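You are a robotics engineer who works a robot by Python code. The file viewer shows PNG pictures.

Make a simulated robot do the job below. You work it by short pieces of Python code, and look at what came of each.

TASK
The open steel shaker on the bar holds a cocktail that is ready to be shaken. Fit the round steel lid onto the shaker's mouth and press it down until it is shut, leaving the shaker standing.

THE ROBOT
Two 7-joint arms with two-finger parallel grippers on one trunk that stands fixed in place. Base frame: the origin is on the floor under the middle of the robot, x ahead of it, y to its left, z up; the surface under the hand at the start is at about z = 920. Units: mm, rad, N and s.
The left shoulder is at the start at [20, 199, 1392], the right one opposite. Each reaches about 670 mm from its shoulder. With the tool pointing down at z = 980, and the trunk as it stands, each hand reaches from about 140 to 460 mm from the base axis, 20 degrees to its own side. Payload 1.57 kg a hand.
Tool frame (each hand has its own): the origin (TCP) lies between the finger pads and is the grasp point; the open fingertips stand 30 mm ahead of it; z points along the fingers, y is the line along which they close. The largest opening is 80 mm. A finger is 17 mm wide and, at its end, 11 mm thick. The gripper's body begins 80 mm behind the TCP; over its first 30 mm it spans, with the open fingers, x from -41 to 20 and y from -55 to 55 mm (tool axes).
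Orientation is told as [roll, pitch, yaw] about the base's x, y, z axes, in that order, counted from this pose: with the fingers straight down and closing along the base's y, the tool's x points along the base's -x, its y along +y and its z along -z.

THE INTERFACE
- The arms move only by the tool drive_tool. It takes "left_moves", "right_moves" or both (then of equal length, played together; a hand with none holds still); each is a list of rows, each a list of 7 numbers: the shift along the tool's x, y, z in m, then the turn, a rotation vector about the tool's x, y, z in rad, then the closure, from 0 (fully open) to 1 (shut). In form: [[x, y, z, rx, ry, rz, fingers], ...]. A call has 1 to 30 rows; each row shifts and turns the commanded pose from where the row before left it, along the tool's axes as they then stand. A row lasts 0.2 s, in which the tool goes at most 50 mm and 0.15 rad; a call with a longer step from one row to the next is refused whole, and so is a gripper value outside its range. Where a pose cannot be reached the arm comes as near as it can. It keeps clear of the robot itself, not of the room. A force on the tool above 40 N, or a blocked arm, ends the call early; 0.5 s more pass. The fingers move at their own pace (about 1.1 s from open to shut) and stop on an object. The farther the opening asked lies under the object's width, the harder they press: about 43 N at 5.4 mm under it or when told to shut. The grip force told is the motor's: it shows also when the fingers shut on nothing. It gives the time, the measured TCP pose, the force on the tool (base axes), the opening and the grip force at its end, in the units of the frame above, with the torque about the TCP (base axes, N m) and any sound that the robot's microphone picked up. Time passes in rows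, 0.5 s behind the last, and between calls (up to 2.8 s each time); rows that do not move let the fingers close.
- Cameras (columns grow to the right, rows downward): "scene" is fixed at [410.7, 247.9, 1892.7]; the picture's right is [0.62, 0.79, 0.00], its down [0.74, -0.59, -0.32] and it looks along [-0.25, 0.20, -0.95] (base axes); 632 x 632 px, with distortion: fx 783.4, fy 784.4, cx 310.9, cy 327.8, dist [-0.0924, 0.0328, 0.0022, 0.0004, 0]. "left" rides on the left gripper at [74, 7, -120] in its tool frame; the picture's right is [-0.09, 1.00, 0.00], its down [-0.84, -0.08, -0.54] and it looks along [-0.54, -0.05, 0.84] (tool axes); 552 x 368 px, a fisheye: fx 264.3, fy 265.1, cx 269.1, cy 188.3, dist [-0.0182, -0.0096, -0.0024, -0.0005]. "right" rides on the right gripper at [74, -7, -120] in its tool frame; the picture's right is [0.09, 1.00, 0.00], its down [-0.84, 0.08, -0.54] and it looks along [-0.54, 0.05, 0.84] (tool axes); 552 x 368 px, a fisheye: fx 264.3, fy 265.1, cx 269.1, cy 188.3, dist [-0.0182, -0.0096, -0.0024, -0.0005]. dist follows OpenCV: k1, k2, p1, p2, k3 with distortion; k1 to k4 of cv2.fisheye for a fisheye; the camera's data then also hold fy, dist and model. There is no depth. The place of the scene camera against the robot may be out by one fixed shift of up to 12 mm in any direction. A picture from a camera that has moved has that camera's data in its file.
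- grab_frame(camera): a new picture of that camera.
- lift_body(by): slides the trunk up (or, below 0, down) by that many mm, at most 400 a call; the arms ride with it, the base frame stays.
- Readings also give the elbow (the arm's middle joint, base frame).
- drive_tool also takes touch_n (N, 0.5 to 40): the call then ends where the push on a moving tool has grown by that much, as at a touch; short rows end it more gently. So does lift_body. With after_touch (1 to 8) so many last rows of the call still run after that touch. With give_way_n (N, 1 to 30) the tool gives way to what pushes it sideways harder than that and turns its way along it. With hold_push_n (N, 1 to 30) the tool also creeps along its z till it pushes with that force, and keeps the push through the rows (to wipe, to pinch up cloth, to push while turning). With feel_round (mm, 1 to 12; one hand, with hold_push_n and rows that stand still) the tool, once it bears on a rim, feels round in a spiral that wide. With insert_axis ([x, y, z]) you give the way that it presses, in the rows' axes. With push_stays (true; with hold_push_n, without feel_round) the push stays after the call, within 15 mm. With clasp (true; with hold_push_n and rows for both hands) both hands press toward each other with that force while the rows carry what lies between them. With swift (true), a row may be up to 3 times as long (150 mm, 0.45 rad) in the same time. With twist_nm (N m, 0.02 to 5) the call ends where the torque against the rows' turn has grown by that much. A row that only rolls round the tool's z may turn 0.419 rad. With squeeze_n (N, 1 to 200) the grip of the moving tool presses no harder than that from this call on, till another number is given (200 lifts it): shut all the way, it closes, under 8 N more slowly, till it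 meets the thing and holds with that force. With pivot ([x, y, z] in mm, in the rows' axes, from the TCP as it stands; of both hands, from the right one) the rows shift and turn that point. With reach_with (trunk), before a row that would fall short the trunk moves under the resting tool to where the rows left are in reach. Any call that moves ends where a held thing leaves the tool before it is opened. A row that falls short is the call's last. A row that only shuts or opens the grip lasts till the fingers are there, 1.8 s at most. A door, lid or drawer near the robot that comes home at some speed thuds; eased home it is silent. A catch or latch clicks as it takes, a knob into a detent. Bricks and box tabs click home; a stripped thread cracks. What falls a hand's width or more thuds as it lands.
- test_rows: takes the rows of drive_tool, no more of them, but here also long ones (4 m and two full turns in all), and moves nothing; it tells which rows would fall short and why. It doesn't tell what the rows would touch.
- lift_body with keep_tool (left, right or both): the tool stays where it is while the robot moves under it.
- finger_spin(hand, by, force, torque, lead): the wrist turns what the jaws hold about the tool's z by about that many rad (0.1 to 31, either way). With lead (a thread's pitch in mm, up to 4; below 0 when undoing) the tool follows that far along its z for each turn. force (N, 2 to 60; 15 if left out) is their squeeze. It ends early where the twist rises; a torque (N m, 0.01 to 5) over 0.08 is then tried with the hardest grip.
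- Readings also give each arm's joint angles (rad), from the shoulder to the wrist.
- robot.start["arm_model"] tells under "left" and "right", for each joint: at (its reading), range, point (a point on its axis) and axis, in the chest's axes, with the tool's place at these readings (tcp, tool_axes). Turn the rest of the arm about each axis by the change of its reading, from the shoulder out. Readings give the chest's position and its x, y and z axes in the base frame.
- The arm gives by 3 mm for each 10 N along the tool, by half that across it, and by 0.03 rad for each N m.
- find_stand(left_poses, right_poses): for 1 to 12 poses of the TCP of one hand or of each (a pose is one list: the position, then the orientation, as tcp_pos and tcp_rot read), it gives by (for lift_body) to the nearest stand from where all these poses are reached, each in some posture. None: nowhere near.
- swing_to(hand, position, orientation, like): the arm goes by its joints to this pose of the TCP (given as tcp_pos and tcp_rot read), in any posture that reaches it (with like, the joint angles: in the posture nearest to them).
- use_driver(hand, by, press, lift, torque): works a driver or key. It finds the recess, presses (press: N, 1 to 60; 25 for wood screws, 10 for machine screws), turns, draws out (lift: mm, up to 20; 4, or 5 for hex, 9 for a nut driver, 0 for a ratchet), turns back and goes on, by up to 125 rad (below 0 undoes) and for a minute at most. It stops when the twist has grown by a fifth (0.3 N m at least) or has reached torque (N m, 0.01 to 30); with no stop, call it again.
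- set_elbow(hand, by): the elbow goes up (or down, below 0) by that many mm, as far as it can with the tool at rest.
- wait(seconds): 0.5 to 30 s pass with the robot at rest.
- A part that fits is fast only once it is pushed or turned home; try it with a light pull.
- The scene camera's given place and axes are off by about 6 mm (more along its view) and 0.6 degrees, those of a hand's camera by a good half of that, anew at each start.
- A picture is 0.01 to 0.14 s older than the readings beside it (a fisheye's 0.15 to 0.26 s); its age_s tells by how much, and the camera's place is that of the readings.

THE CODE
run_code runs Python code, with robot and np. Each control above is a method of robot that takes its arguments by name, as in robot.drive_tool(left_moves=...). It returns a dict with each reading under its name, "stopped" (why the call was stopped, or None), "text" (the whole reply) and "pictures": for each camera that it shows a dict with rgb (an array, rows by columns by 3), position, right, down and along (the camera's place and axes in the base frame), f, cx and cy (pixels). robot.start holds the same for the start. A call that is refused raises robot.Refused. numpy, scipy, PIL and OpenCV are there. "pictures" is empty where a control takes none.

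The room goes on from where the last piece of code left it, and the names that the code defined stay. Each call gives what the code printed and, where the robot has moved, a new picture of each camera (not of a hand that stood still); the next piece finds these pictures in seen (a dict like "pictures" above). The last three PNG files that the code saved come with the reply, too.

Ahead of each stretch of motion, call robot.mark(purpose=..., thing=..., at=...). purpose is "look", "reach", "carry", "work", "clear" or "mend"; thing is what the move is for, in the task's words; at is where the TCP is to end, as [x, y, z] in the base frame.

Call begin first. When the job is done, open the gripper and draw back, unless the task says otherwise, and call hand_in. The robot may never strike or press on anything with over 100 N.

Request:
begin()

```text
The code runs in /workdir/runs/start0.
clock: 0.0
left_tcp_pos: [245.9, 371.8, 1219.8]
left_tcp_rot: [0.001, 0.001, 0.001]
left_ft_force: [0.6, 1.0, 0.0]
left_moment: [0.03, 0.01, 0.02]
left_finger_gap: 80.0
left_finger_force: 0.1
left_joint angles: [-0.131, 1.45, 0.377, 2.039, 1.573, -1.843, 0.436]
left_elbow: [40.1, 438.2, 1372.1]
right_tcp_pos: [292.9, 31.9, 1281.7]
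right_tcp_rot: [-0.001, 0.001, 0.001]
right_ft_force: [-0.2, 0.4, -1.1]
right_moment: [0.01, -0.02, -0.02]
right_finger_gap: 79.8
right_finger_force: 0.2
right_joint angles: [1.59, -0.017, -1.178, 1.508, -1.576, 1.963, -1.614]
right_elbow: [259.9, -172.8, 1403.5]
trunk travel left (down, up): [-767.0, 473.0]
chest position: [0.1, 1.2, 1392.2]
chest axes: [[1.0, 0.0, 0.0], [0.0, 1.0, 0.0], [0.0, 0.0, 1.0]]
at 0 s; pictures: scene, right, left
```

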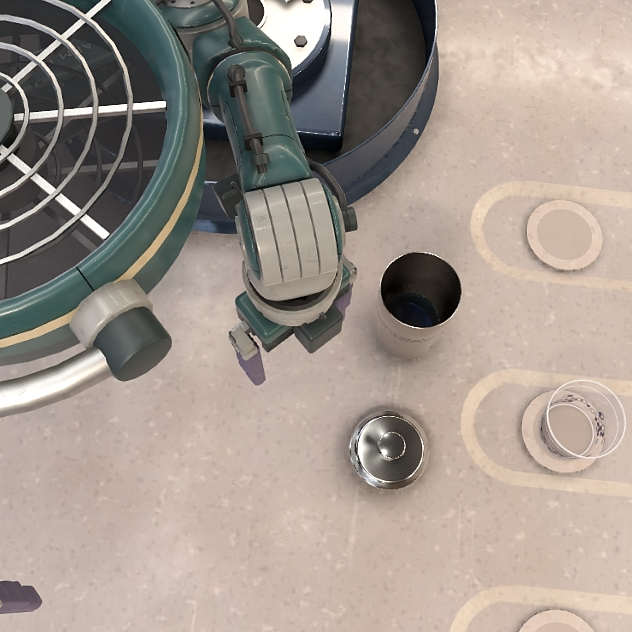

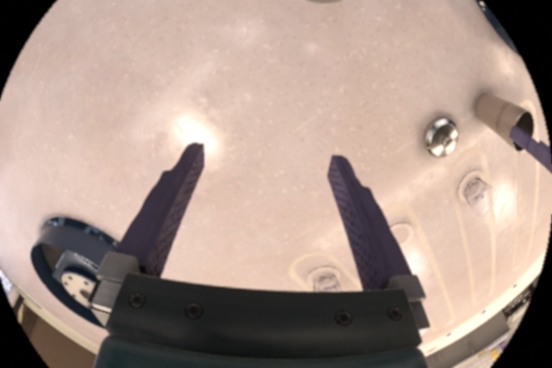

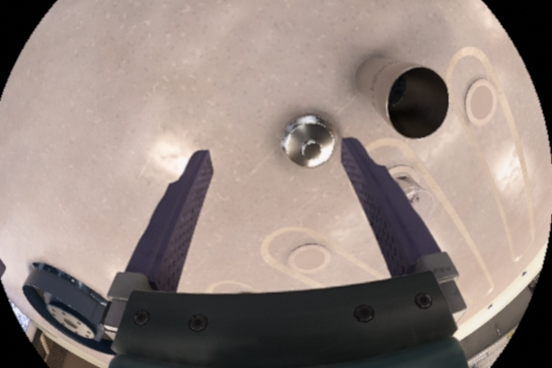

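```python
import cv2
from PIL import Image
S=robot.start
print(S.keys())
for k,p in S['pictures'].items():
    print(k,{a:(b if a!='rgb' else b.shape) for a,b in p.items()})
print(S['arm_model'])
def crop(p,box,s,name):
    im=Image.fromarray(p['rgb']).crop(box); im=im.resize((im.width*s,im.height*s),Image.BICUBIC); im.save(name)
crop(S['pictures']['scene'],(330,230,490,510),4,'a.png')
crop(S['pictures']['left'],(260,30,470,190),5,'b.png')
crop(S['pictures']['right'],(410,70,552,180),6,'c.png')
```

```text
dict_keys(['stopped', 'text', 'clock', 'left_tcp_pos', 'left_tcp_rot', 'left_ft_force', 'left_moment', 'left_finger_gap', 'left_finger_force', 'left_joint angles', 'left_elbow', 'right_tcp_pos', 'right_tcp_rot', 'right_ft_force', 'right_moment', 'right_finger_gap', 'right_finger_force', 'right_joint angles', 'right_elbow', 'trunk travel left (down, up)', 'chest position', 'chest axes', 'pictures', 'arm_model'])
scene {'position': array([ 410.7,  247.9, 1892.7]), 'right': array([0.6192, 0.7853, 0.    ]), 'down': array([ 0.7435, -0.5862, -0.3219]), 'along': array([-0.2528,  0.1993, -0.9468]), 'f': 783.4, 'cx': 310.9, 'cy': 327.8, 'fy': 784.4, 'dist': array([-0.0924,  0.0328,  0.0022,  0.0004,  0.    ]), 'model': 'radial', 'age_s': 0.03, 'rgb': (632, 632, 3)}
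right {'position': array([ 220.1,   25.8, 1401.2]), 'right': array([-9.170e-02,  9.958e-01, -2.000e-04]), 'down': array([0.8369, 0.0772, 0.542 ]), 'along': array([ 0.5397,  0.0495, -0.8404]), 'f': 264.3, 'cx': 269.1, 'cy': 188.3, 'fy': 265.1, 'dist': array([-0.0182, -0.0096, -0.0024, -0.0005]), 'model': 'fisheye', 'age_s': 0.231, 'rgb': (368, 552, 3)}
left {'position': array([ 172.5,  378.1, 1340.6]), 'right': array([ 9.200e-02,  9.957e-01, -9.000e-04]), 'down': array([ 0.8376, -0.0769,  0.5408]), 'along': array([ 0.5384, -0.0505, -0.8412]), 'f': 264.3, 'cx': 269.1, 'cy': 188.3, 'fy': 265.1, 'dist': array([-0.0182, -0.0096, -0.0024, -0.0005]), 'model': 'fisheye', 'age_s': 0.221, 'rgb': (368, 552, 3)}
{'left': {'at': [-0.13177, 1.4495, 0.37682, 2.03872, 1.57202, -1.8422, 0.43703], 'range': [[-1.15192, 2.96706], [-0.40143, 2.56563], [-2.56563, 2.56563], [0.03491, 2.51327], [-2.86234, 2.86234], [-2.00713, 2.00713], [-3.00197, 3.00197]], 'point': [[20.0, 137.8, 0.0], [20.0, 198.9, 0.0], [18.9, 270.2, -8.6], [41.6, 437.6, -22.4], [114.4, 432.5, -3.4], [245.4, 371.2, 36.9], [245.4, 371.2, -18.1]], 'axis': [[0.0, -1.0, 0.0], [0.9913, 0.0, -0.1313], [0.0159, -0.9927, 0.1199], [0.2435, -0.1125, -0.9633], [-0.8727, 0.408, -0.2682], [-0.4235, -0.9059, 0.0], [-0.0001, 0.0, 1.0]], 'slides': [False, False, False, False, False, False, False], 'tcp': [245.4, 371.2, -173.1], 'tool_axes': [[-1.0, 0.0004, -0.0001], [0.0004, 1.0, 0.0], [0.0001, 0.0, -1.0]]}, 'right': {'at': [1.58912, -0.01728, -1.17775, 1.50796, -1.57673, 1.96384, -1.61373], 'range': [[-1.15192, 2.96706], [-0.40143, 2.56563], [-2.56563, 2.56563], [0.03491, 2.51327], [-2.86234, 2.86234], [-2.00713, 2.00713], [-3.00197, 3.00197]], 'point': [[20.0, -137.8, 0.0], [20.0, -198.9, 0.0], [91.7, -197.7, 1.3], [258.5, -170.6, 14.4],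 [287.5, -106.5, 41.3], [293.5, 32.1, 98.9], [293.5, 32.1, 43.9]], 'axis': [[0.0, -1.0, 0.0], [0.0184, 0.0, -0.9998], [0.9997, 0.0172, 0.0184], [-0.0104, -0.3829, 0.9237], [0.04, 0.9229, 0.383], [-0.9991, 0.0432, 0.0001], [-0.0001, 0.0, -1.0]], 'slides': [False, False, False, False, False, False, False], 'tcp': [293.5, 32.1, -111.1], 'tool_axes': [[-1.0, 0.0002, 0.0001], [0.0002, 1.0, 0.0], [-0.0001, 0.0, -1.0]]}}
at 0 s; pictures: a.png, b.png, c.png
```

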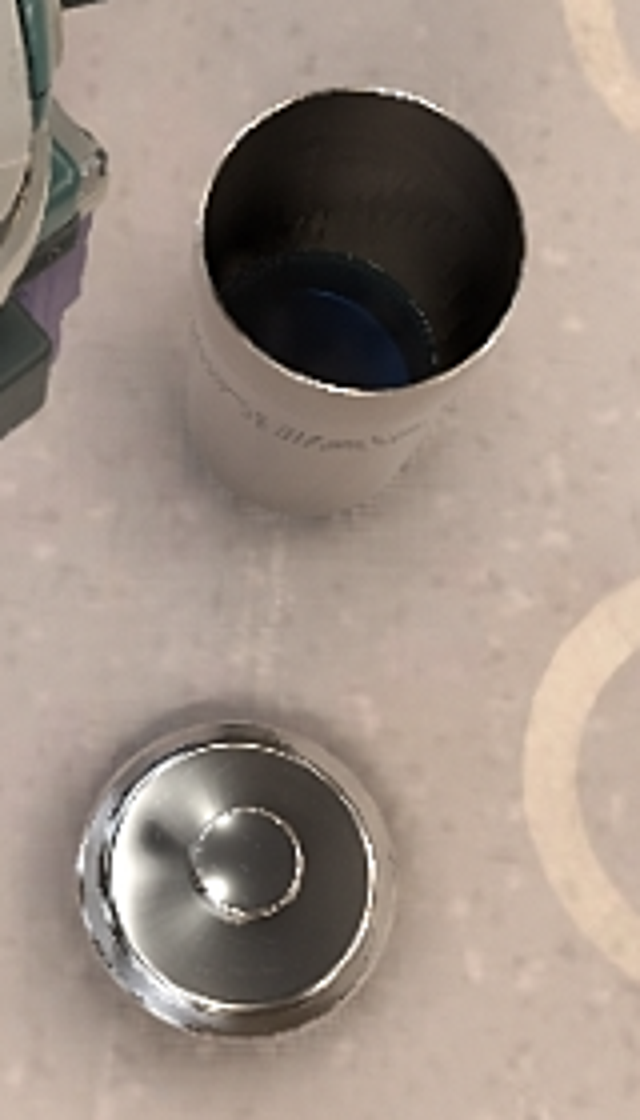

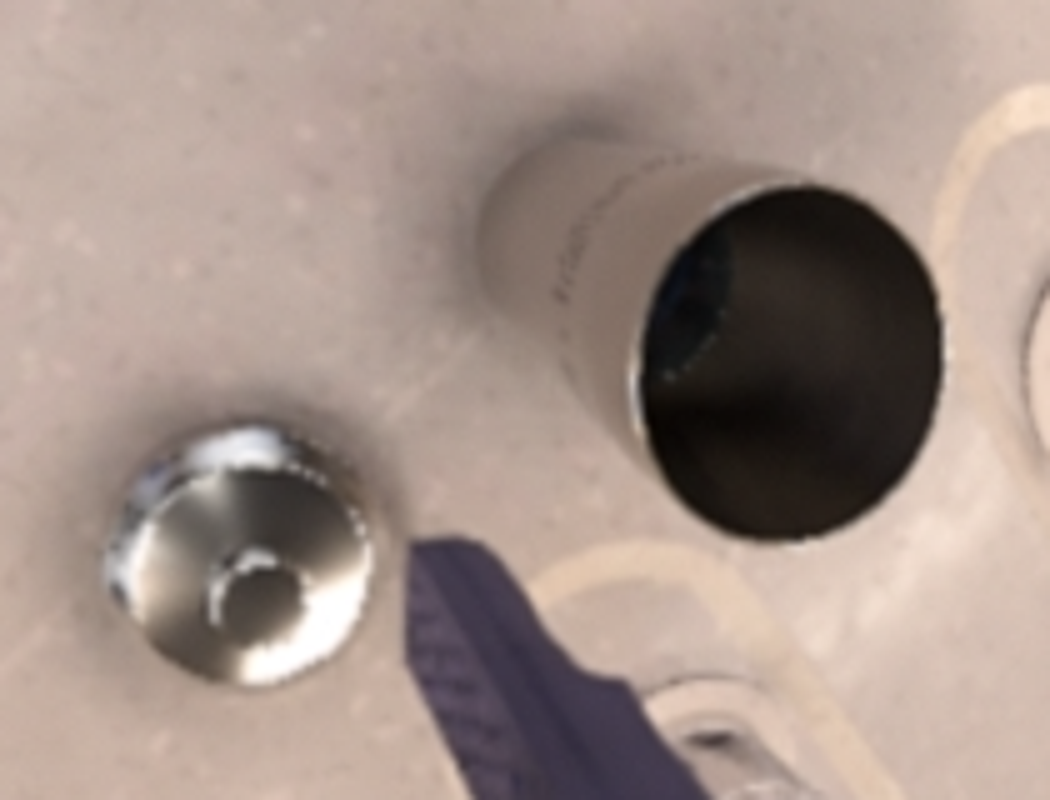

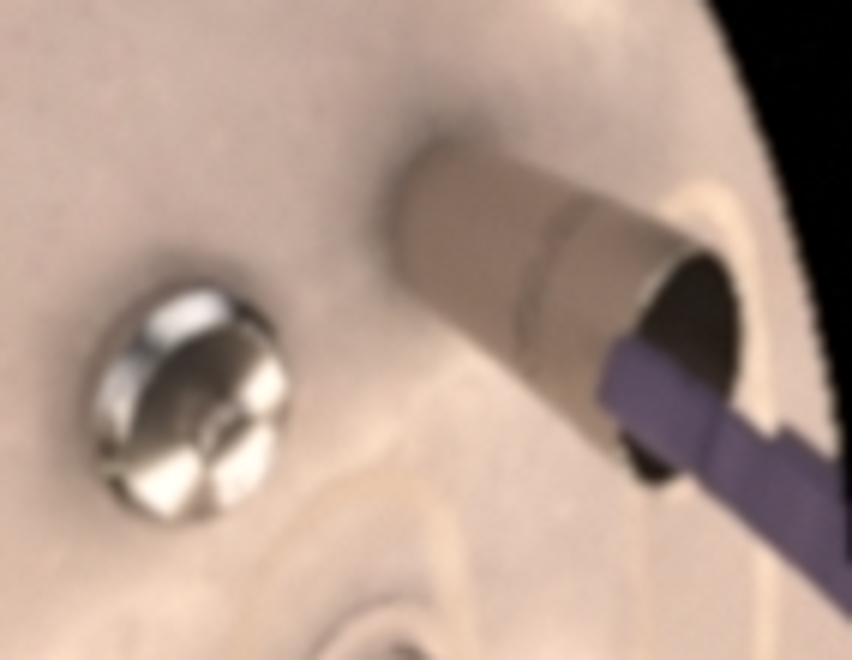

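```python
from scipy.optimize import least_squares
from scipy.spatial.transform import Rotation as Rot
def K(p): return np.array([[p['f'],0,p['cx']],[0,p['fy'],p['cy']],[0,0,1.]])
def Rm(p): return np.array([p['right'],p['down'],p['along']])
def proj(p,X):
    X=np.atleast_2d(X).astype(float); c=(X-p['position'])@Rm(p).T
    if p['model']=='fisheye':
        r=np.hypot(c[:,0],c[:,1]); th=np.arctan2(r,c[:,2]); k=p['dist']
        td=th*(1+k[0]*th**2+k[1]*th**4+k[2]*th**6+k[3]*th**8)
        return np.c_[p['cx']+p['f']*td*c[:,0]/r,p['cy']+p['fy']*td*c[:,1]/r]
    return cv2.projectPoints(c,np.zeros(3),np.zeros(3),K(p),p['dist'])[0][:,0]
def ray(p,uv):
    uv=np.atleast_2d(uv).astype(float)
    if p['model']=='fisheye':
        x=(uv[:,0]-p['cx'])/p['f']; y=(uv[:,1]-p['cy'])/p['fy']; td=np.hypot(x,y); th=td.copy(); k=p['dist']
        for i in range(30): th=td/(1+k[0]*th**2+k[1]*th**4+k[2]*th**6+k[3]*th**8)
        c=np.c_[np.sin(th)*x/td,np.sin(th)*y/td,np.cos(th)]
    else:
        n=cv2.undistortPoints(uv[:,None],K(p),p['dist'])[:,0]; c=np.c_[n,np.ones(len(n))]; c/=np.linalg.norm(c,axis=1)[:,None]
    return c@Rm(p)
def onz(p,uv,z):
    d=ray(p,uv); return p['position']+d*((z-p['position'][2])/d[:,2])[:,None]
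def tri(obs):
    A=np.zeros((3,3));b=np.zeros(3)
    for p,uv in obs:
        d=ray(p,uv)[0];M=np.eye(3)-np.outer(d,d);A+=M;b+=M@p['position']
    X=np.linalg.solve(A,b); return X,[np.round(proj(p,X)[0]-uv,1) for p,uv in obs]
P0=S['pictures']; sc,lf,rt=P0['scene'],P0['left'],P0['right']
def un(pts,o,s): return (np.array(pts,float)+.5)/s-.5+np.array(o)
ua=lambda q:un(q,(330,230),4); ub=lambda q:un(q,(260,30),5); uc=lambda q:un(q,(410,70),6)
print('lid top',tri([(sc,ua((248,862))),(lf,ub((262,603))),(rt,uc((230,435)))]))
print('lid top',tri([(sc,ua((248,862))),(lf,ub((262,603)))]))
print('mouth',tri([(sc,ua((364,241))),(lf,ub((792,364))),(rt,uc((678,368)))]))
def fitc(obs,x0):
    def res(x):
        return np.concatenate([np.linalg.norm(onz(p,uv,x[2])[:,:2]-x[:2],axis=1)-x[3] for p,uv in obs])
    r=least_squares(res,x0); return r.x.round(1),np.std(r.fun).round(2)
rim=[(sc,ua([(360,88),(440,112),(500,170),(527,245),(500,335),(440,381),(370,393),(290,374),(225,315),(201,235),(225,155),(290,103)])),
(lf,ub([(800,183),(880,215),(930,285),(946,360),(915,465),(850,525),(780,544),(700,520),(650,450),(637,370),(665,265),(730,203)]))]
print(fitc(rim,[250,450,1090,45]))
print(fitc(rim+[(rt,uc([(700,250),(730,280),(742,340),(660,488),(628,460),(640,315),(670,268)]))],[250,450,1090,45]))
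l1=[(sc,ua([(240,743),(330,775),(373,870),(335,968),(240,1008),(150,965),(112,875),(150,780)])),(lf,ub([(250,468),(330,490),(370,565),(335,655),(255,686),(170,660),(132,590),(170,498)]))]
print(fitc(l1,[350,400,950,40]))
l2=[(sc,ua([(248,808),(302,862),(248,918),(193,862)])),(lf,ub([(262,562),(305,603),(262,645),(220,603)]))]
print(fitc(l2,[350,400,950,40]))
l0=[(sc,ua([(240,718),(398,870),(350,990),(240,1037),(130,995),(78,875),(120,770)])),(lf,ub([(245,422),(330,455),(105,560),(150,462)]))]
print(fitc(l0,[350,400,950,40]))
```

```text
lid top (array([346.44450874, 426.25225735, 962.07524099]), [array([3.3, 6.2]), array([-2.1, -1.8]), array([ 2.8, -1.5])])
lid top (array([340.07068476, 425.48915583, 982.03504184]), [array([ 1. , -0.6]), array([-0.9, -0.2])])
mouth (array([ 242.93564262,  542.96734227, 1070.37254632]), [array([3.9, 8.6]), array([-0.6, -1. ]), array([ 2.8, -2.9])])
(array([ 238.2,  537.1, 1090.2,   43.3]), np.float64(2.92))
(array([ 241.9,  544.4, 1072.3,   44.8]), np.float64(6.39))
(array([340.3, 425.3, 965. ,  38.5]), np.float64(1.24))
(array([340.2, 425.1, 983.1,  14.7]), np.float64(1.82))
(array([339.4, 424.4, 958.6,  47.4]), np.float64(1.42))
at 0 s; pictures: none, as the robot has not moved
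```

```python
def crop(p,box,s,name,g=1.0):
    a=p['rgb'] if isinstance(p,dict) else p
    a=(255*(a/255.)**g).astype(np.uint8)
    im=Image.fromarray(a).crop(box); im=im.resize((im.width*s,im.height*s),Image.LANCZOS); im.save(name)
crop(sc,(340,400,440,500),10,'a.png')
crop(lf,(270,105,345,180),12,'b.png')
crop(rt,(415,108,470,165),16,'c.png')
```

```text
at 0 s; pictures: a.png, b.png, c.png
```

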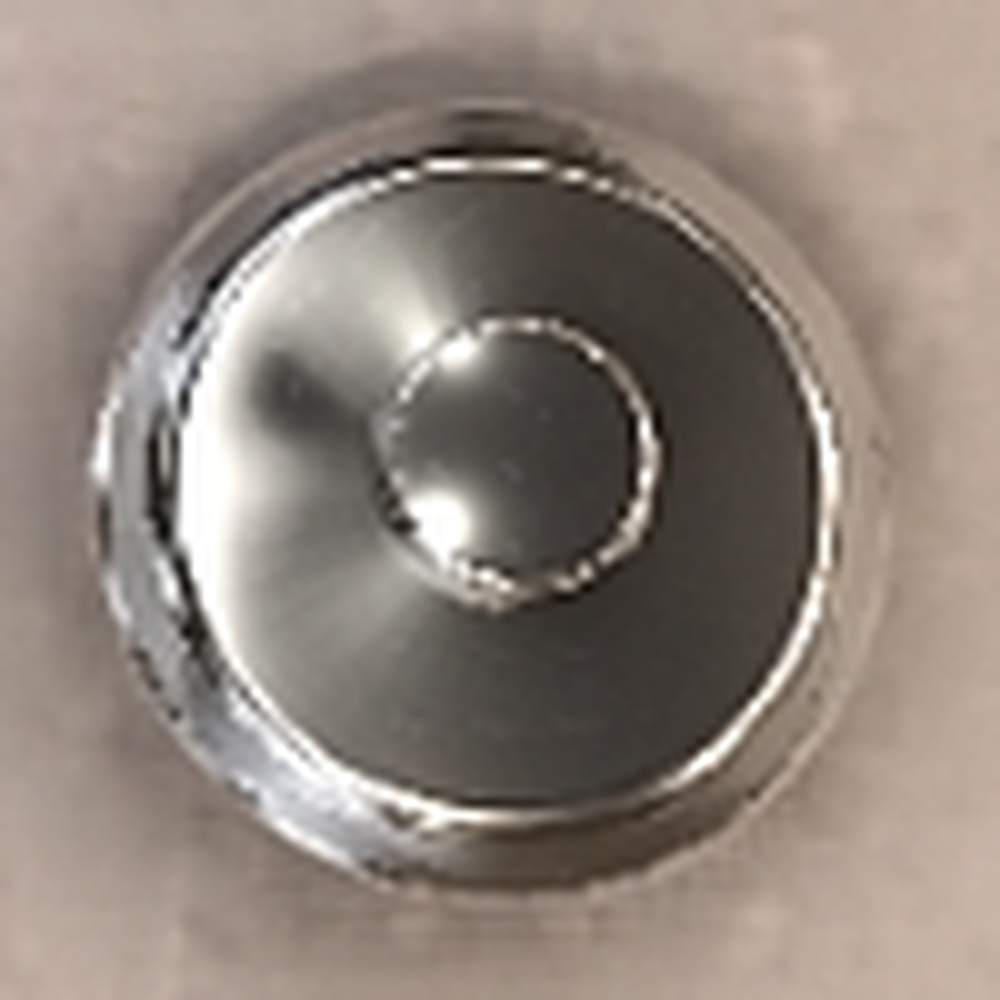

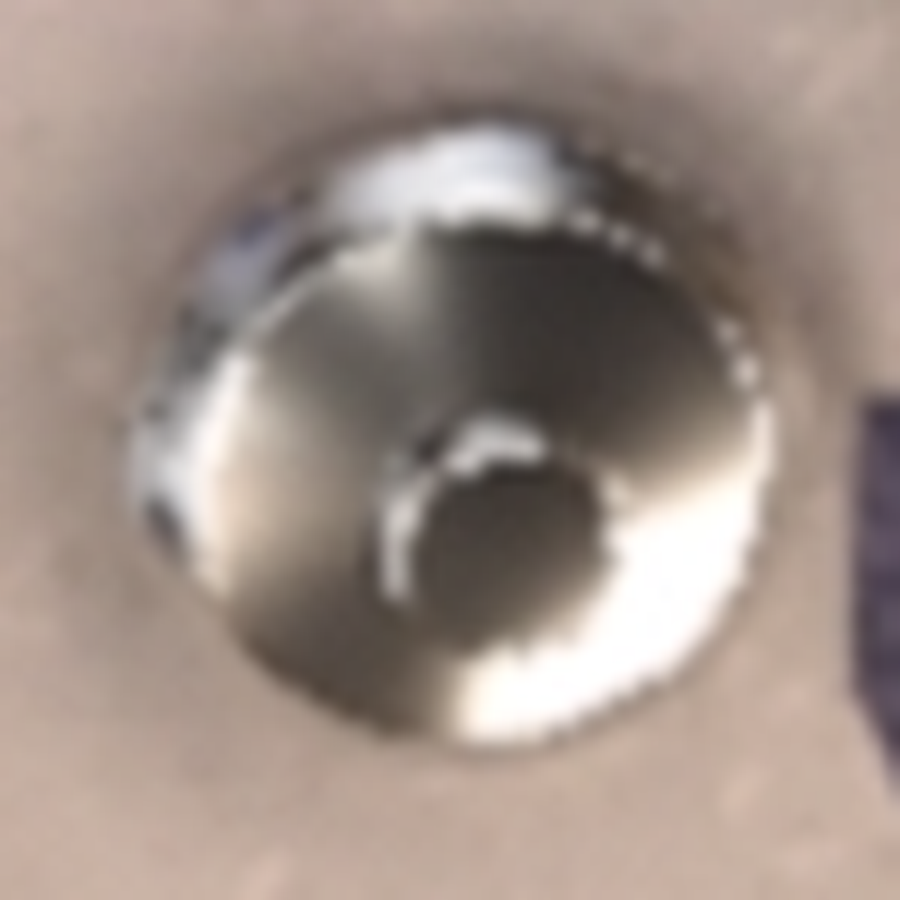

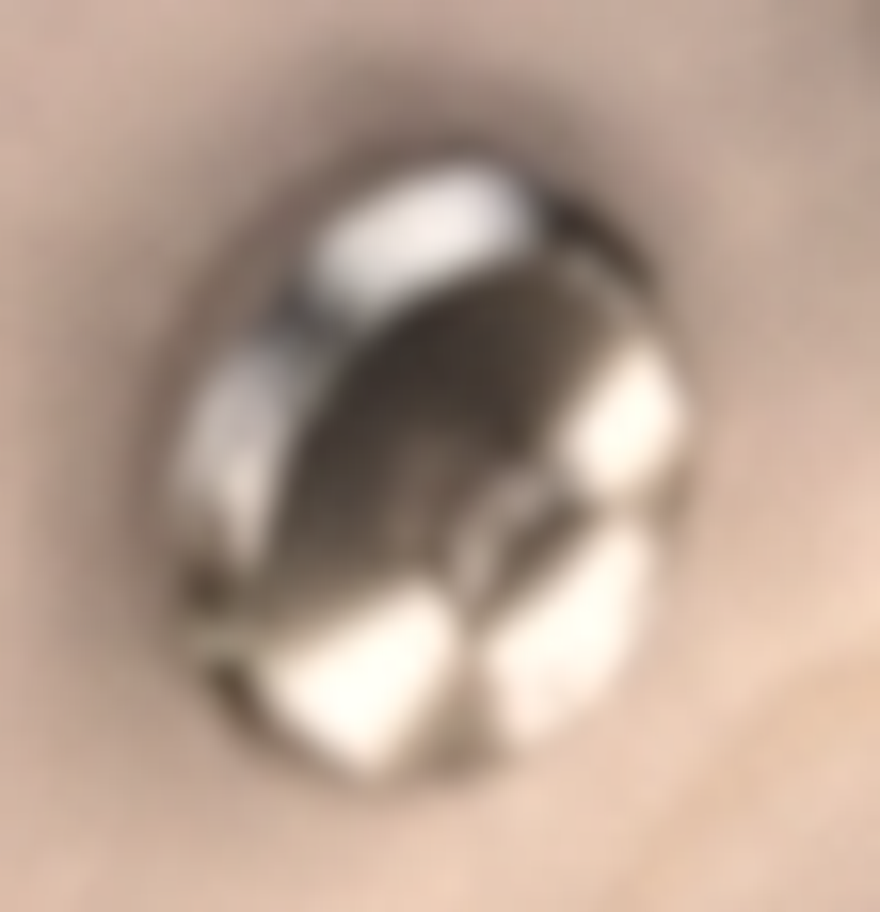

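```python
def ortho(p,z,xr=(50,650),yr=(150,850),res=1.0):
    xs=np.arange(xr[0],xr[1],res); ys=np.arange(yr[0],yr[1],res)
    Y,X=np.meshgrid(ys,xs); uv=proj(p,np.c_[X.ravel(),Y.ravel(),np.full(X.size,z)]).astype(np.float32)
    return cv2.remap(p['rgb'],uv[:,0].reshape(X.shape),uv[:,1].reshape(X.shape),cv2.INTER_CUBIC)
for n,p in zip('abc',(sc,lf,rt)): Image.fromarray(ortho(p,920,res=0.7)).save(n+'.png')
```

```text
at 0 s; pictures: a.png, b.png, c.png
```

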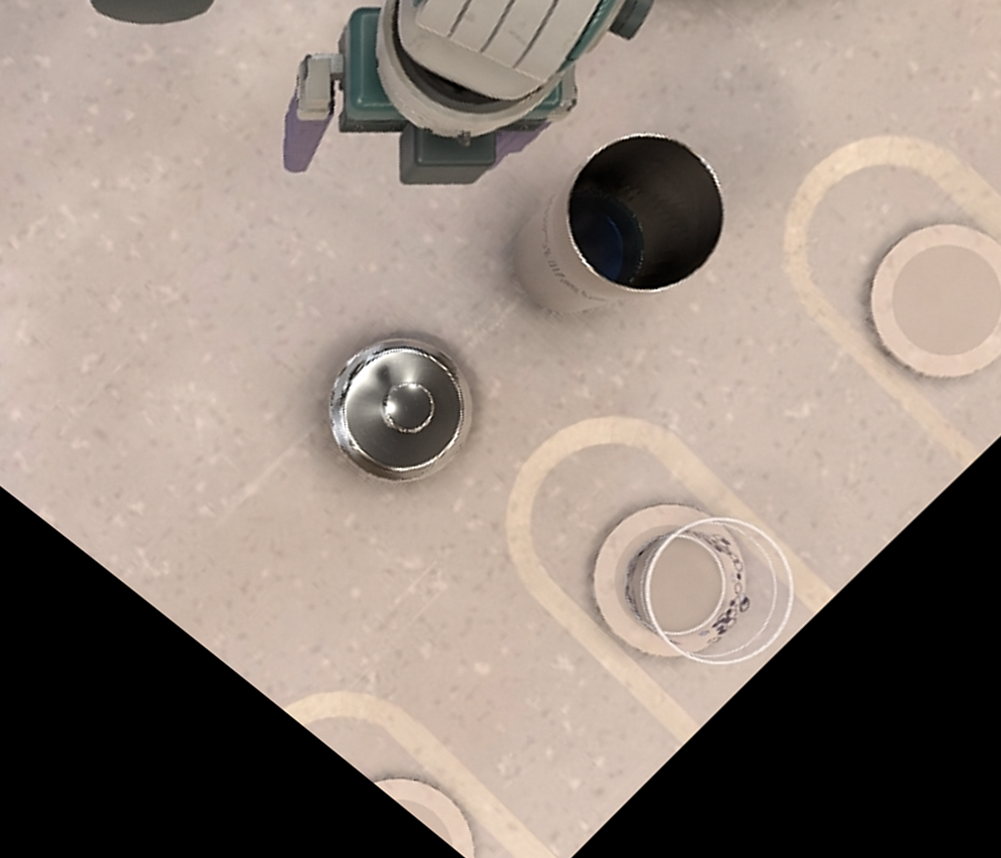

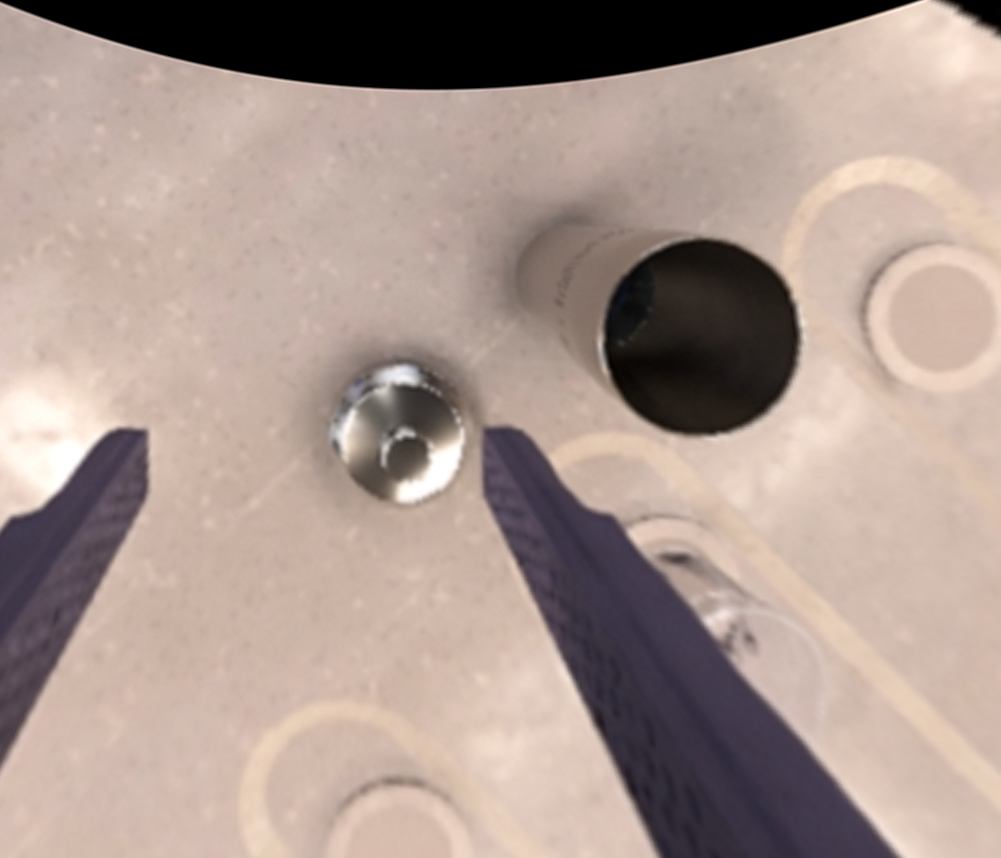

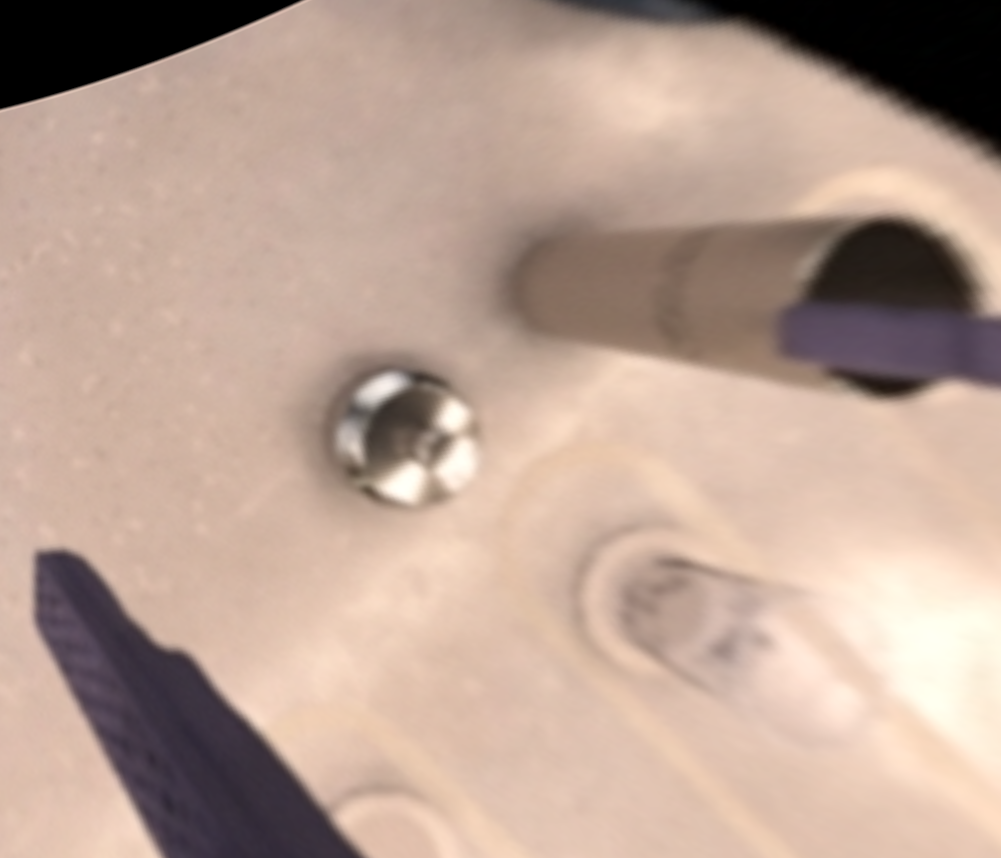

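```python
def hp(im,s1=1.5,s2=8):
    g=cv2.cvtColor(im,cv2.COLOR_RGB2GRAY).astype(np.float32)
    return cv2.GaussianBlur(g,(0,0),s1)-cv2.GaussianBlur(g,(0,0),s2),g
def match(pa,pb,z=920,xr=(50,650),yr=(50,850),res=1.0,w=25,sr=28,step=30,thr=0.6,s1=1.5,s2=8,dark=125):
    A,ga=hp(ortho(pa,z,xr,yr,res),s1,s2);B,gb=hp(ortho(pb,z,xr,yr,res),s1,s2);out=[]
    for r in range(w+sr,A.shape[0]-w-sr,step):
        for c in range(w+sr,A.shape[1]-w-sr,step):
            if ga[r-w-8:r+w+9,c-w-8:c+w+9].min()<dark: continue
            m=cv2.matchTemplate(B[r-w-sr:r+w+sr+1,c-w-sr:c+w+sr+1],A[r-w:r+w+1,c-w:c+w+1],cv2.TM_CCOEFF_NORMED)
            i,j=np.unravel_index(m.argmax(),m.shape)
            if m[i,j]<thr or min(i,j)==0 or max(i,j)==2*sr: continue
            r2,c2=r+i-sr,c+j-sr
            if gb[max(0,r2-w-8):r2+w+9,max(0,c2-w-8):c2+w+9].min()<dark: continue
            H=np.array([[m[i+1,j]+m[i-1,j]-2*m[i,j],(m[i+1,j+1]+m[i-1,j-1]-m[i+1,j-1]-m[i-1,j+1])/4],[0,m[i,j+1]+m[i,j-1]-2*m[i,j]]]);H[1,0]=H[0,1]
            e=np.linalg.eigvalsh(-H)
            if e[0]<0.2*e[1]: continue
            d=-np.linalg.solve(H,[(m[i+1,j]-m[i-1,j])/2,(m[i,j+1]-m[i,j-1])/2])
            Xa=[xr[0]+r*res,yr[0]+c*res,z];Xb=[xr[0]+(r2+d[0])*res,yr[0]+(c2+d[1])*res,z]
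            out.append(np.r_[proj(pa,Xa)[0],proj(pb,Xb)[0],Xa[:2],np.subtract(Xb,Xa)[:2],m[i,j]])
    return np.array(out)
np.set_printoptions(suppress=True,precision=2,linewidth=150)
m1=match(sc,lf);m2=match(sc,rt);m3=match(lf,rt)
for m in (m1,m2,m3): print(len(m)); print(m[::max(1,len(m)//12),4:])
def adj(p,x):
    # x: shift in camera axes (mm), turn in camera axes (deg)
    q=dict(p);R=Rm(p);q['position']=p['position']+np.array(x[:3])@R
    R2=Rot.from_rotvec(np.radians(x[3:6])).as_matrix().T@R
    q['right'],q['down'],q['along']=R2;return q
def res(x):
    a,b,c=adj(sc,x[:6]),adj(lf,x[6:12]),adj(rt,x[12:18]);z=x[18];r=[]
    for p,q,m in((a,b,m1),(a,c,m2),(b,c,m3)): r.append((onz(p,m[:,:2],z)-onz(q,m[:,2:4],z))[:,:2].ravel()/0.7)
    r+= [x[:3]/8,x[3:6]/0.4,x[6:9]/2.2,x[9:12]/0.22,x[12:15]/2.2,x[15:18]/0.22,[(z-920)/5]]
    return np.concatenate(r)
x0=np.zeros(19);x0[18]=920
r=least_squares(res,x0,loss='soft_l1');X0=r.x;print(X0,np.median(abs(r.fun)))
sc2,lf2,rt2=adj(sc,X0[:6]),adj(lf,X0[6:12]),adj(rt,X0[12:18])
for n,o in (('rim',rim),('l0',l0),('l1',l1),('l2',l2)):
    print(n,fitc([(sc2,o[0][1]),(lf2,o[1][1])],[250,530,1090,45] if n=='rim' else [350,420,950,40]))
print('lid top',tri([(sc2,ua((248,862))),(lf2,ub((262,603))),(rt2,uc((235,438)))]))
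print('mouth',tri([(sc2,ua((364,241))),(lf2,ub((792,364))),(rt2,uc((678,368)))]))
```

```text
86
[[103.   103.    14.08   5.99   0.83]
 [133.   103.    13.58   5.82   0.84]
 [133.   703.    14.71  -0.84   0.92]
 [163.   283.    13.22   4.07   0.8 ]
 [193.   283.    12.87   3.96   0.82]
 [223.   223.    12.35   4.34   0.77]
 [223.   433.    12.98   1.96   0.89]
 [253.   313.    12.28   3.6    0.76]
 [283.   283.    11.36   3.98   0.74]
 [403.   283.     9.4    4.32   0.69]
 [433.   403.     8.83   1.79   0.84]
 [493.   373.     7.15   1.97   0.92]
 [523.   493.     6.79  -0.49   0.64]]
85
[[103.   313.    21.67   0.33   0.7 ]
 [163.   163.    18.5    3.57   0.79]
 [193.   223.    18.4    1.87   0.75]
 [223.   223.    17.58   1.31   0.76]
 [253.   103.    15.37   3.97   0.71]
 [253.   313.    17.25  -0.09   0.7 ]
 [283.   223.    15.59   0.84   0.87]
 [313.   193.    14.69   1.32   0.85]
 [343.   283.    14.11  -1.64   0.78]
 [373.   283.    13.9   -1.51   0.8 ]
 [403.   343.    13.8   -2.91   0.83]
 [493.   523.    12.76  -8.34   0.74]
 [583.   523.     9.    -9.38   0.65]]
80
[[133.   703.     9.3   -5.12   0.62]
 [163.   313.     6.2   -2.45   0.69]
 [163.   493.     6.5   -4.51   0.64]
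 [193.   253.     5.64  -3.29   0.82]
 [223.   163.     4.54  -2.37   0.78]
 [223.   343.     5.48  -4.04   0.77]
 [253.   223.     4.41  -3.45   0.8 ]
 [253.   403.     5.25  -4.63   0.68]
 [283.   253.     4.81  -4.07   0.81]
 [313.   223.     3.76  -3.43   0.69]
 [343.   313.     4.22  -4.99   0.89]
 [403.   313.     4.02  -5.31   0.9 ]
 [463.   313.     4.05  -5.3    0.69]
 [553.   433.     3.79  -7.75   0.74]]
[  4.84  10.97  12.31  -0.19   0.38   0.08  -1.86   0.05   1.95  -0.56   0.05   0.07   2.12   0.12  -4.91  -0.37  -0.07  -0.3  920.45] 0.27906584504531146
rim (array([ 249.3,  544. , 1070.3,   45. ]), np.float64(0.64))
l0 (array([352.9, 427.3, 933.8,  48.3]), np.float64(0.93))
l1 (array([354.2, 427.2, 945.9,  39.6]), np.float64(0.49))
l2 (array([354.1, 427.2, 963.8,  15.1]), np.float64(1.12))
lid top (array([353.45, 427.59, 961.56]), [array([-0.1, -0.2]), array([-0.1, -0.8]), array([-0.1,  0.7])])
mouth (array([ 249.11,  544.2 , 1067.01]), [array([-0.1,  0.1]), array([0.4, 0.5]), array([-0.1, -0.3])])
at 0 s; pictures: none, as the robot has not moved
```

```python
R0=np.diag([-1.,1,-1])
def Rt(rpy): return Rot.from_euler('xyz',rpy).as_matrix()@R0
st=S
def rows_to(pts,n,g0,g1=None,rpy=(0,0,0),s=None,ease=True):
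    s=s or st; p0=np.array(s['left_tcp_pos'],float); Ra=Rt(s['left_tcp_rot']); Rb=Rt(rpy) if rpy is not None else Ra
    g1=g0 if g1 is None else g1
    C=np.vstack([p0,np.atleast_2d(pts)]); w=Rot.from_matrix(Ra.T@Rb).as_rotvec(); rows=[]; p=p0; R=Ra
    for i in range(1,n+1):
        t=i/n; u=t*t*(3-2*t) if ease else t
        Q=C.copy()
        while len(Q)>1: Q=Q[:-1]*(1-u)+Q[1:]*u
        Rn=Ra@Rot.from_rotvec(w*u).as_matrix()
        rows.append([*(R.T@(Q[0]-p)/1000),*Rot.from_matrix(R.T@Rn).as_rotvec(),g0+(g1-g0)*t]); p=Q[0];R=Rn
    return [[float(v) for v in r] for r in rows]
print(robot.find_stand(left_poses=[[354,427,982,0,0,0],[249,544,1170,0,0,0],[249,544,1115,0,0,0]])['text'])
print(robot.test_rows(left_moves=rows_to([354,427,982],12,0))['text'])
rows=rows_to([325,416,1050],10,0,0.3)
t=robot.test_rows(left_moves=rows);print(t)
```

```text
by: -100.0
every row is in reach
{'stopped': None, 'text': "left hand would fall short: row 8, 9, 10 (row 8: the arm would meet the robot's body; short by 22.0 mm and 0.0 rad; another posture of the arm reaches the last pose; with reach_with the robot looks for a place from which the rows are in reach)", 'left hand would fall short': "row 8, 9, 10 (row 8: the arm would meet the robot's body; short by 22.0 mm and 0.0 rad; another posture of the arm reaches the last pose; with reach_with the robot looks for a place from which the rows are in reach)", 'pictures': {}}
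at 0 s; pictures: scene
```

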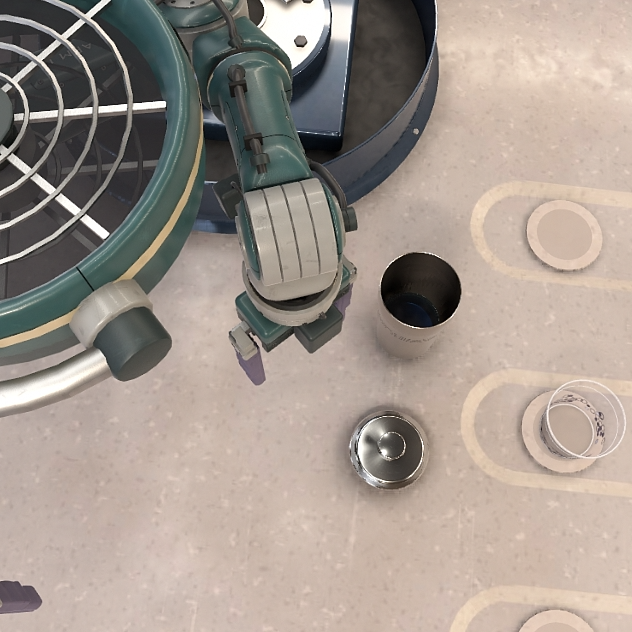

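```python
for tgt in ([325,416,1050],[325,412,1046],[335,420,1040],[345,425,1030],[354,427,1020],[354,427,1040],[310,405,1070],[300,400,1090]):
    for n in (8,12):
        print(tgt,n,robot.test_rows(left_moves=rows_to(tgt,n,0,0.3))['text'][:150])
for p in ([354,427,982],[354,427,1020],[325,416,1050],[249,544,1170],[249,544,1115],[320,460,1170]):
    print(p,robot.find_stand(left_poses=[p+[0,0,0]])['text'])
```

```text
[325, 416, 1050] 8 left hand would fall short: row 6, 7, 8 (row 6: the arm would meet the robot's body; short by 11.0 mm and 0.0 rad; another posture of the arm reaches 
[325, 416, 1050] 12 left hand would fall short: row 9, 10, 11, 12 (row 9: the arm would meet the robot's body; short by 12.0 mm and 0.0 rad; another posture of the arm re
[325, 412, 1046] 8 left hand would fall short: row 6, 7, 8 (row 6: the arm would meet the robot's body; short by 14.0 mm and 0.0 rad; another posture of the arm reaches 
[325, 412, 1046] 12 left hand would fall short: row 9, 10, 11, 12 (row 9: the arm would meet the robot's body; short by 15.0 mm and 0.0 rad; another posture of the arm re
[335, 420, 1040] 8 left hand would fall short: row 6, 7, 8 (row 6: the arm would meet the robot's body; short by 26.0 mm and 0.0 rad; another posture of the arm reaches 
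[335, 420, 1040] 12 left hand would fall short: row 8, 9, 10, 11, 12 (row 8: the arm would meet the robot's body; short by 4.0 mm and 0.0 rad; another posture of the arm 
[345, 425, 1030] 8 left hand would fall short: row 5, 6, 7, 8 (row 5: the arm would meet the robot's body; short by 5.0 mm and 0.0 rad; another posture of the arm reache
[345, 425, 1030] 12 left hand would fall short: row 8, 9, 10, 11, 12 (row 8: the arm would meet the robot's body; short by 17.0 mm and 0.0 rad; another posture of the arm
[354, 427, 1020] 8 left hand would fall short: row 5, 6, 7, 8 (row 5: the arm would meet the robot's body; short by 16.0 mm and 0.0 rad; another posture of the arm reach
[354, 427, 1020] 12 left hand would fall short: row 8, 9, 10, 11, 12 (row 8: the arm would meet the robot's body; short by 27.0 mm and 0.0 rad; another posture of the arm
[354, 427, 1040] 8 left hand would fall short: row 5, 6, 7, 8 (row 5: the arm would meet the robot's body; short by 7.0 mm and 0.0 rad; another posture of the arm reache
[354, 427, 1040] 12 left hand would fall short: row 8, 9, 10, 11, 12 (row 8: the arm would meet the robot's body; short by 20.0 mm and 0.0 rad; another posture of the arm
[310, 405, 1070] 8 left hand would fall short: row 7, 8 (row 7: the arm would meet the robot's body; short by 7.0 mm and 0.0 rad; another posture of the arm reaches the 
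[310, 405, 1070] 12 left hand would fall short: row 11 (row 11: the arm would meet the robot's body; short by 9.0 mm and 0.0 rad; another posture of the arm reaches the l
[300, 400, 1090] 8 every row is in reach
[300, 400, 1090] 12 every row is in reach
[354, 427, 982] by: -200.0
[354, 427, 1020] by: -100.0
[325, 416, 1050] by: -100.0
[249, 544, 1170] by: 0.0
[249, 544, 1115] by: -100.0
[320, 460, 1170] by: 0.0
at 0 s; pictures: scene
```

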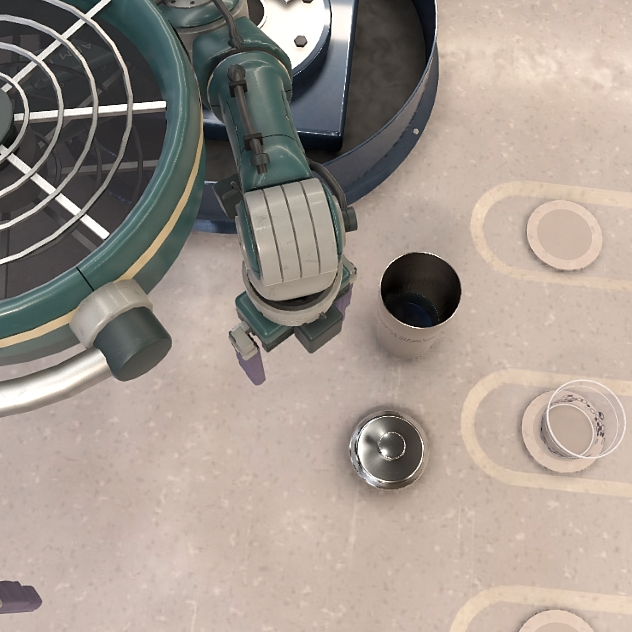

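```python
robot.mark(purpose='reach',thing='round steel lid',at=[354,427,985])
st=robot.lift_body(by=-100);print(st['text'])
g=robot.grab_frame(camera='left');L1=g['pictures']['left']
R1=robot.grab_frame(camera='right')['pictures']['right']
for tgt in ([325,416,1040],[354,427,1020],[354,427,982]):
    print(tgt,robot.test_rows(left_moves=rows_to(tgt,8,0,0.3))['text'][:250])
def around(p,X,h,s,name,g=1.0):
    u,v=np.round(proj(p,X)[0]).astype(int); crop(p,(u-h,v-h,u+h,v+h),s,name,g); print(name,'origin',(u-h,v-h),'scale',s); return (u-h,v-h)
around(L1,[354,427,945],45,10,'a.png');around(R1,[354,427,945],30,15,'b.png')
```

```text
clock: 1.9
left_tcp_pos: [246.0, 372.0, 1119.6]
left_tcp_rot: [0.001, 0.001, 0.001]
left_ft_force: [0.5, -0.5, -0.3]
left_moment: [-0.02, 0.01, 0.01]
left_finger_gap: 80.0
left_finger_force: 0.1
left_joint angles: [-0.124, 1.45, 0.372, 2.039, 1.573, -1.845, 0.438]
left_elbow: [41.7, 436.6, 1271.4]
right_tcp_pos: [293.4, 32.6, 1183.2]
right_tcp_rot: [-0.001, 0.001, 0.001]
right_ft_force: [0.2, 0.0, -0.7]
right_moment: [-0.04, -0.03, -0.03]
right_finger_gap: 79.8
right_finger_force: 0.1
right_joint angles: [1.592, -0.019, -1.173, 1.504, -1.576, 1.969, -1.614]
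right_elbow: [258.1, -170.3, 1307.0]
trunk travel left (down, up): [-667.0, 573.0]
chest position: [1.0, -0.0, 1291.7]
chest axes: [[1.0, 0.0, 0.0], [0.0, 1.0, 0.0], [0.0, 0.0, 1.0]]
[325, 416, 1040] every row is in reach
[354, 427, 1020] left hand would fall short: row 6, 7, 8 (row 6: the arm would meet the robot's body; short by 8.0 mm and 0.0 rad; another posture of the arm reaches the last pose; with reach_with the robot looks for a place from which the rows are in reach)
[354, 427, 982] left hand would fall short: row 6, 7, 8 (row 6: the arm would meet the robot's body; short by 27.0 mm and 0.0 rad; another posture of the arm reaches the last pose; with reach_with the robot looks for a place from which the rows are in reach)
a.png origin (np.int64(273), np.int64(134)) scale 10
b.png origin (np.int64(442), np.int64(131)) scale 15
at 2 s; pictures: scene, right, left, a.png, b.png
```

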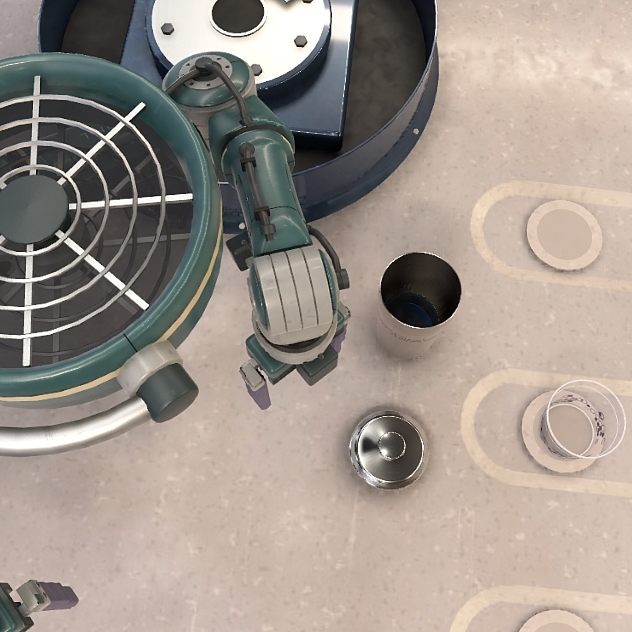

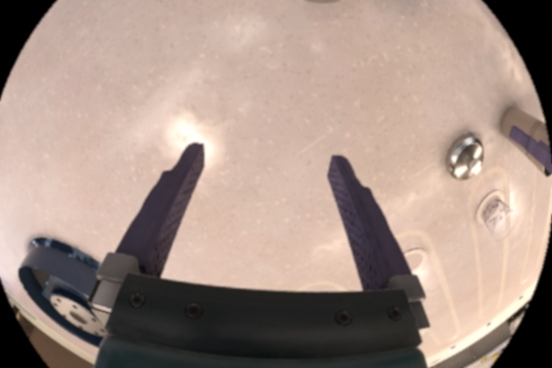

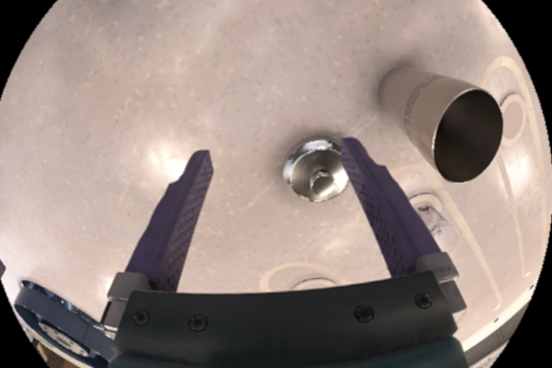

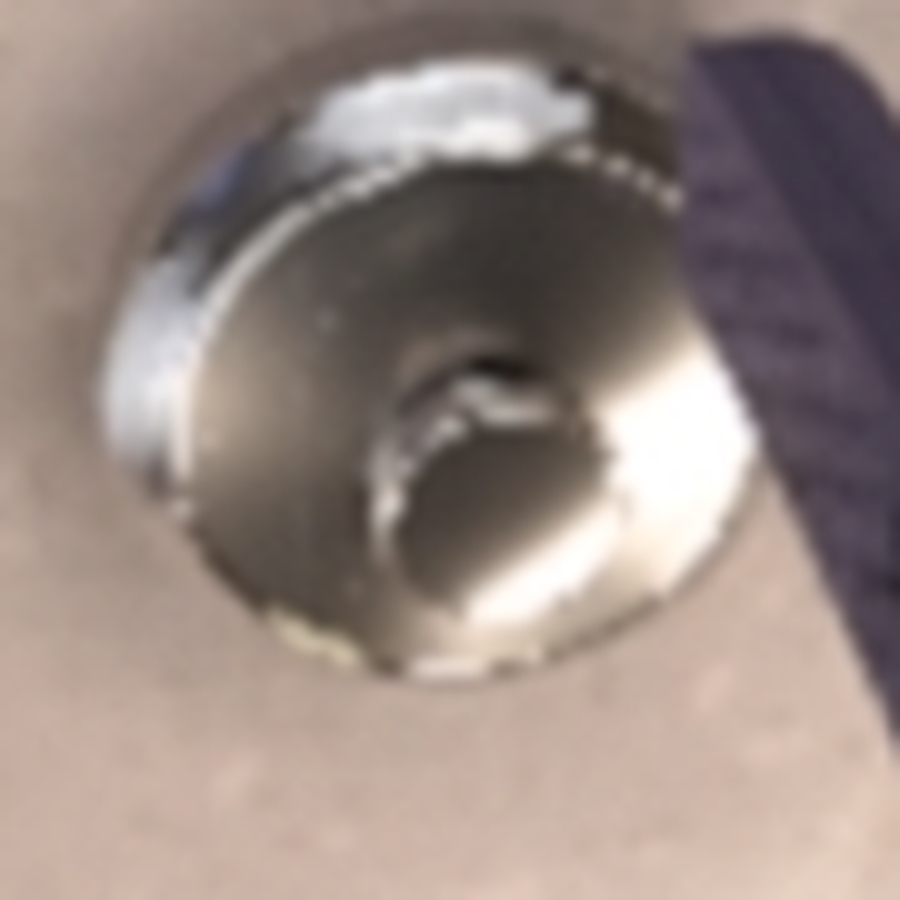

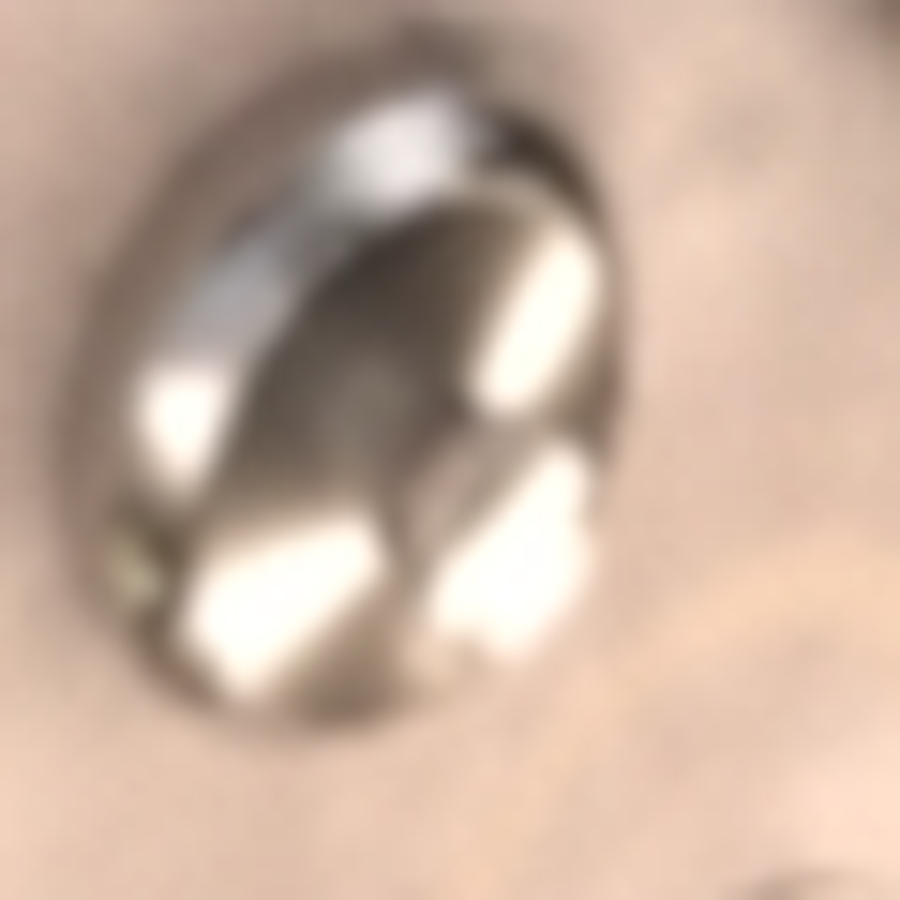

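```python
def way(pts,g=0.3,s=None):
    p=np.array((s or st)['left_tcp_pos'],float);rows=[]
    for q in pts:
        q=np.array(q,float);rows.append([*map(float,R0.T@(q-p)/1000),0,0,0,g]);p=q
    return rows
T=lambda pts:print(pts,'->',robot.test_rows(left_moves=way(pts))['text'][:330])
T([[354,427,982]])
T([[325,416,1040],[354,427,1010],[354,427,982]])
T([[310,405,1015],[354,427,1005],[354,427,982]])
T([[354,427,1120],[354,427,1050],[354,427,1010],[354,427,982]])
T([[354,427,1080],[354,427,1050],[354,427,1010],[354,427,982]])
T([[354,427,1120],[354,427,982],[354,427,1160],[249,544,1170],[249,544,1115]])
T([[249,430,1170],[249,544,1170],[249,544,1115]])
print(robot.find_stand(left_poses=[[354,427,982,0,0,0],[249,544,1170,0,0,0],[249,544,1115,0,0,0]])['text'])
for p in ([354,427,982],[354,427,1020],[249,544,1170],[249,544,1115],[320,460,1170]):
    print(p,robot.find_stand(left_poses=[p+[0,0,0]])['text'])
s1=seen['scene'];a=adj(s1,X0[:6]);a['position']=a['position']+[0,0,100]
print('fan hub',tri([(sc2,(-28,113)),(a,(32,210))]),'pivot',tri([(sc2,(138,352)),(a,(172,398))]))
```

```text
[[354, 427, 982]] -> every row is in reach
[[325, 416, 1040], [354, 427, 1010], [354, 427, 982]] -> every row is in reach
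[[310, 405, 1015], [354, 427, 1005], [354, 427, 982]] -> every row is in reach
[[354, 427, 1120], [354, 427, 1050], [354, 427, 1010], [354, 427, 982]] -> every row is in reach
[[354, 427, 1080], [354, 427, 1050], [354, 427, 1010], [354, 427, 982]] -> every row is in reach
[[354, 427, 1120], [354, 427, 982], [354, 427, 1160], [249, 544, 1170], [249, 544, 1115]] -> every row is in reach
[[249, 430, 1170], [249, 544, 1170], [249, 544, 1115]] -> left hand would fall short: row 1 (row 1: the arm would meet the robot's body; short by 62.0 mm and 0.0 rad; another posture of the arm reaches the last pose; with reach_with the robot looks for a place from which the rows are in reach)
by: 0.0
[354, 427, 982] by: -100.0
[354, 427, 1020] by: 0.0
[249, 544, 1170] by: 100.0
[249, 544, 1115] by: 0.0
[320, 460, 1170] by: 100.0
fan hub (array([ 140.09,  253.88, 1548.73]), [array([-2.3,  2.7]), array([ 1.8, -2.2])]) pivot (array([ 270.79,  252.58, 1482.18]), [array([1.7, 0.8]), array([-1.4, -0.7])])
at 2 s; pictures: scene
```

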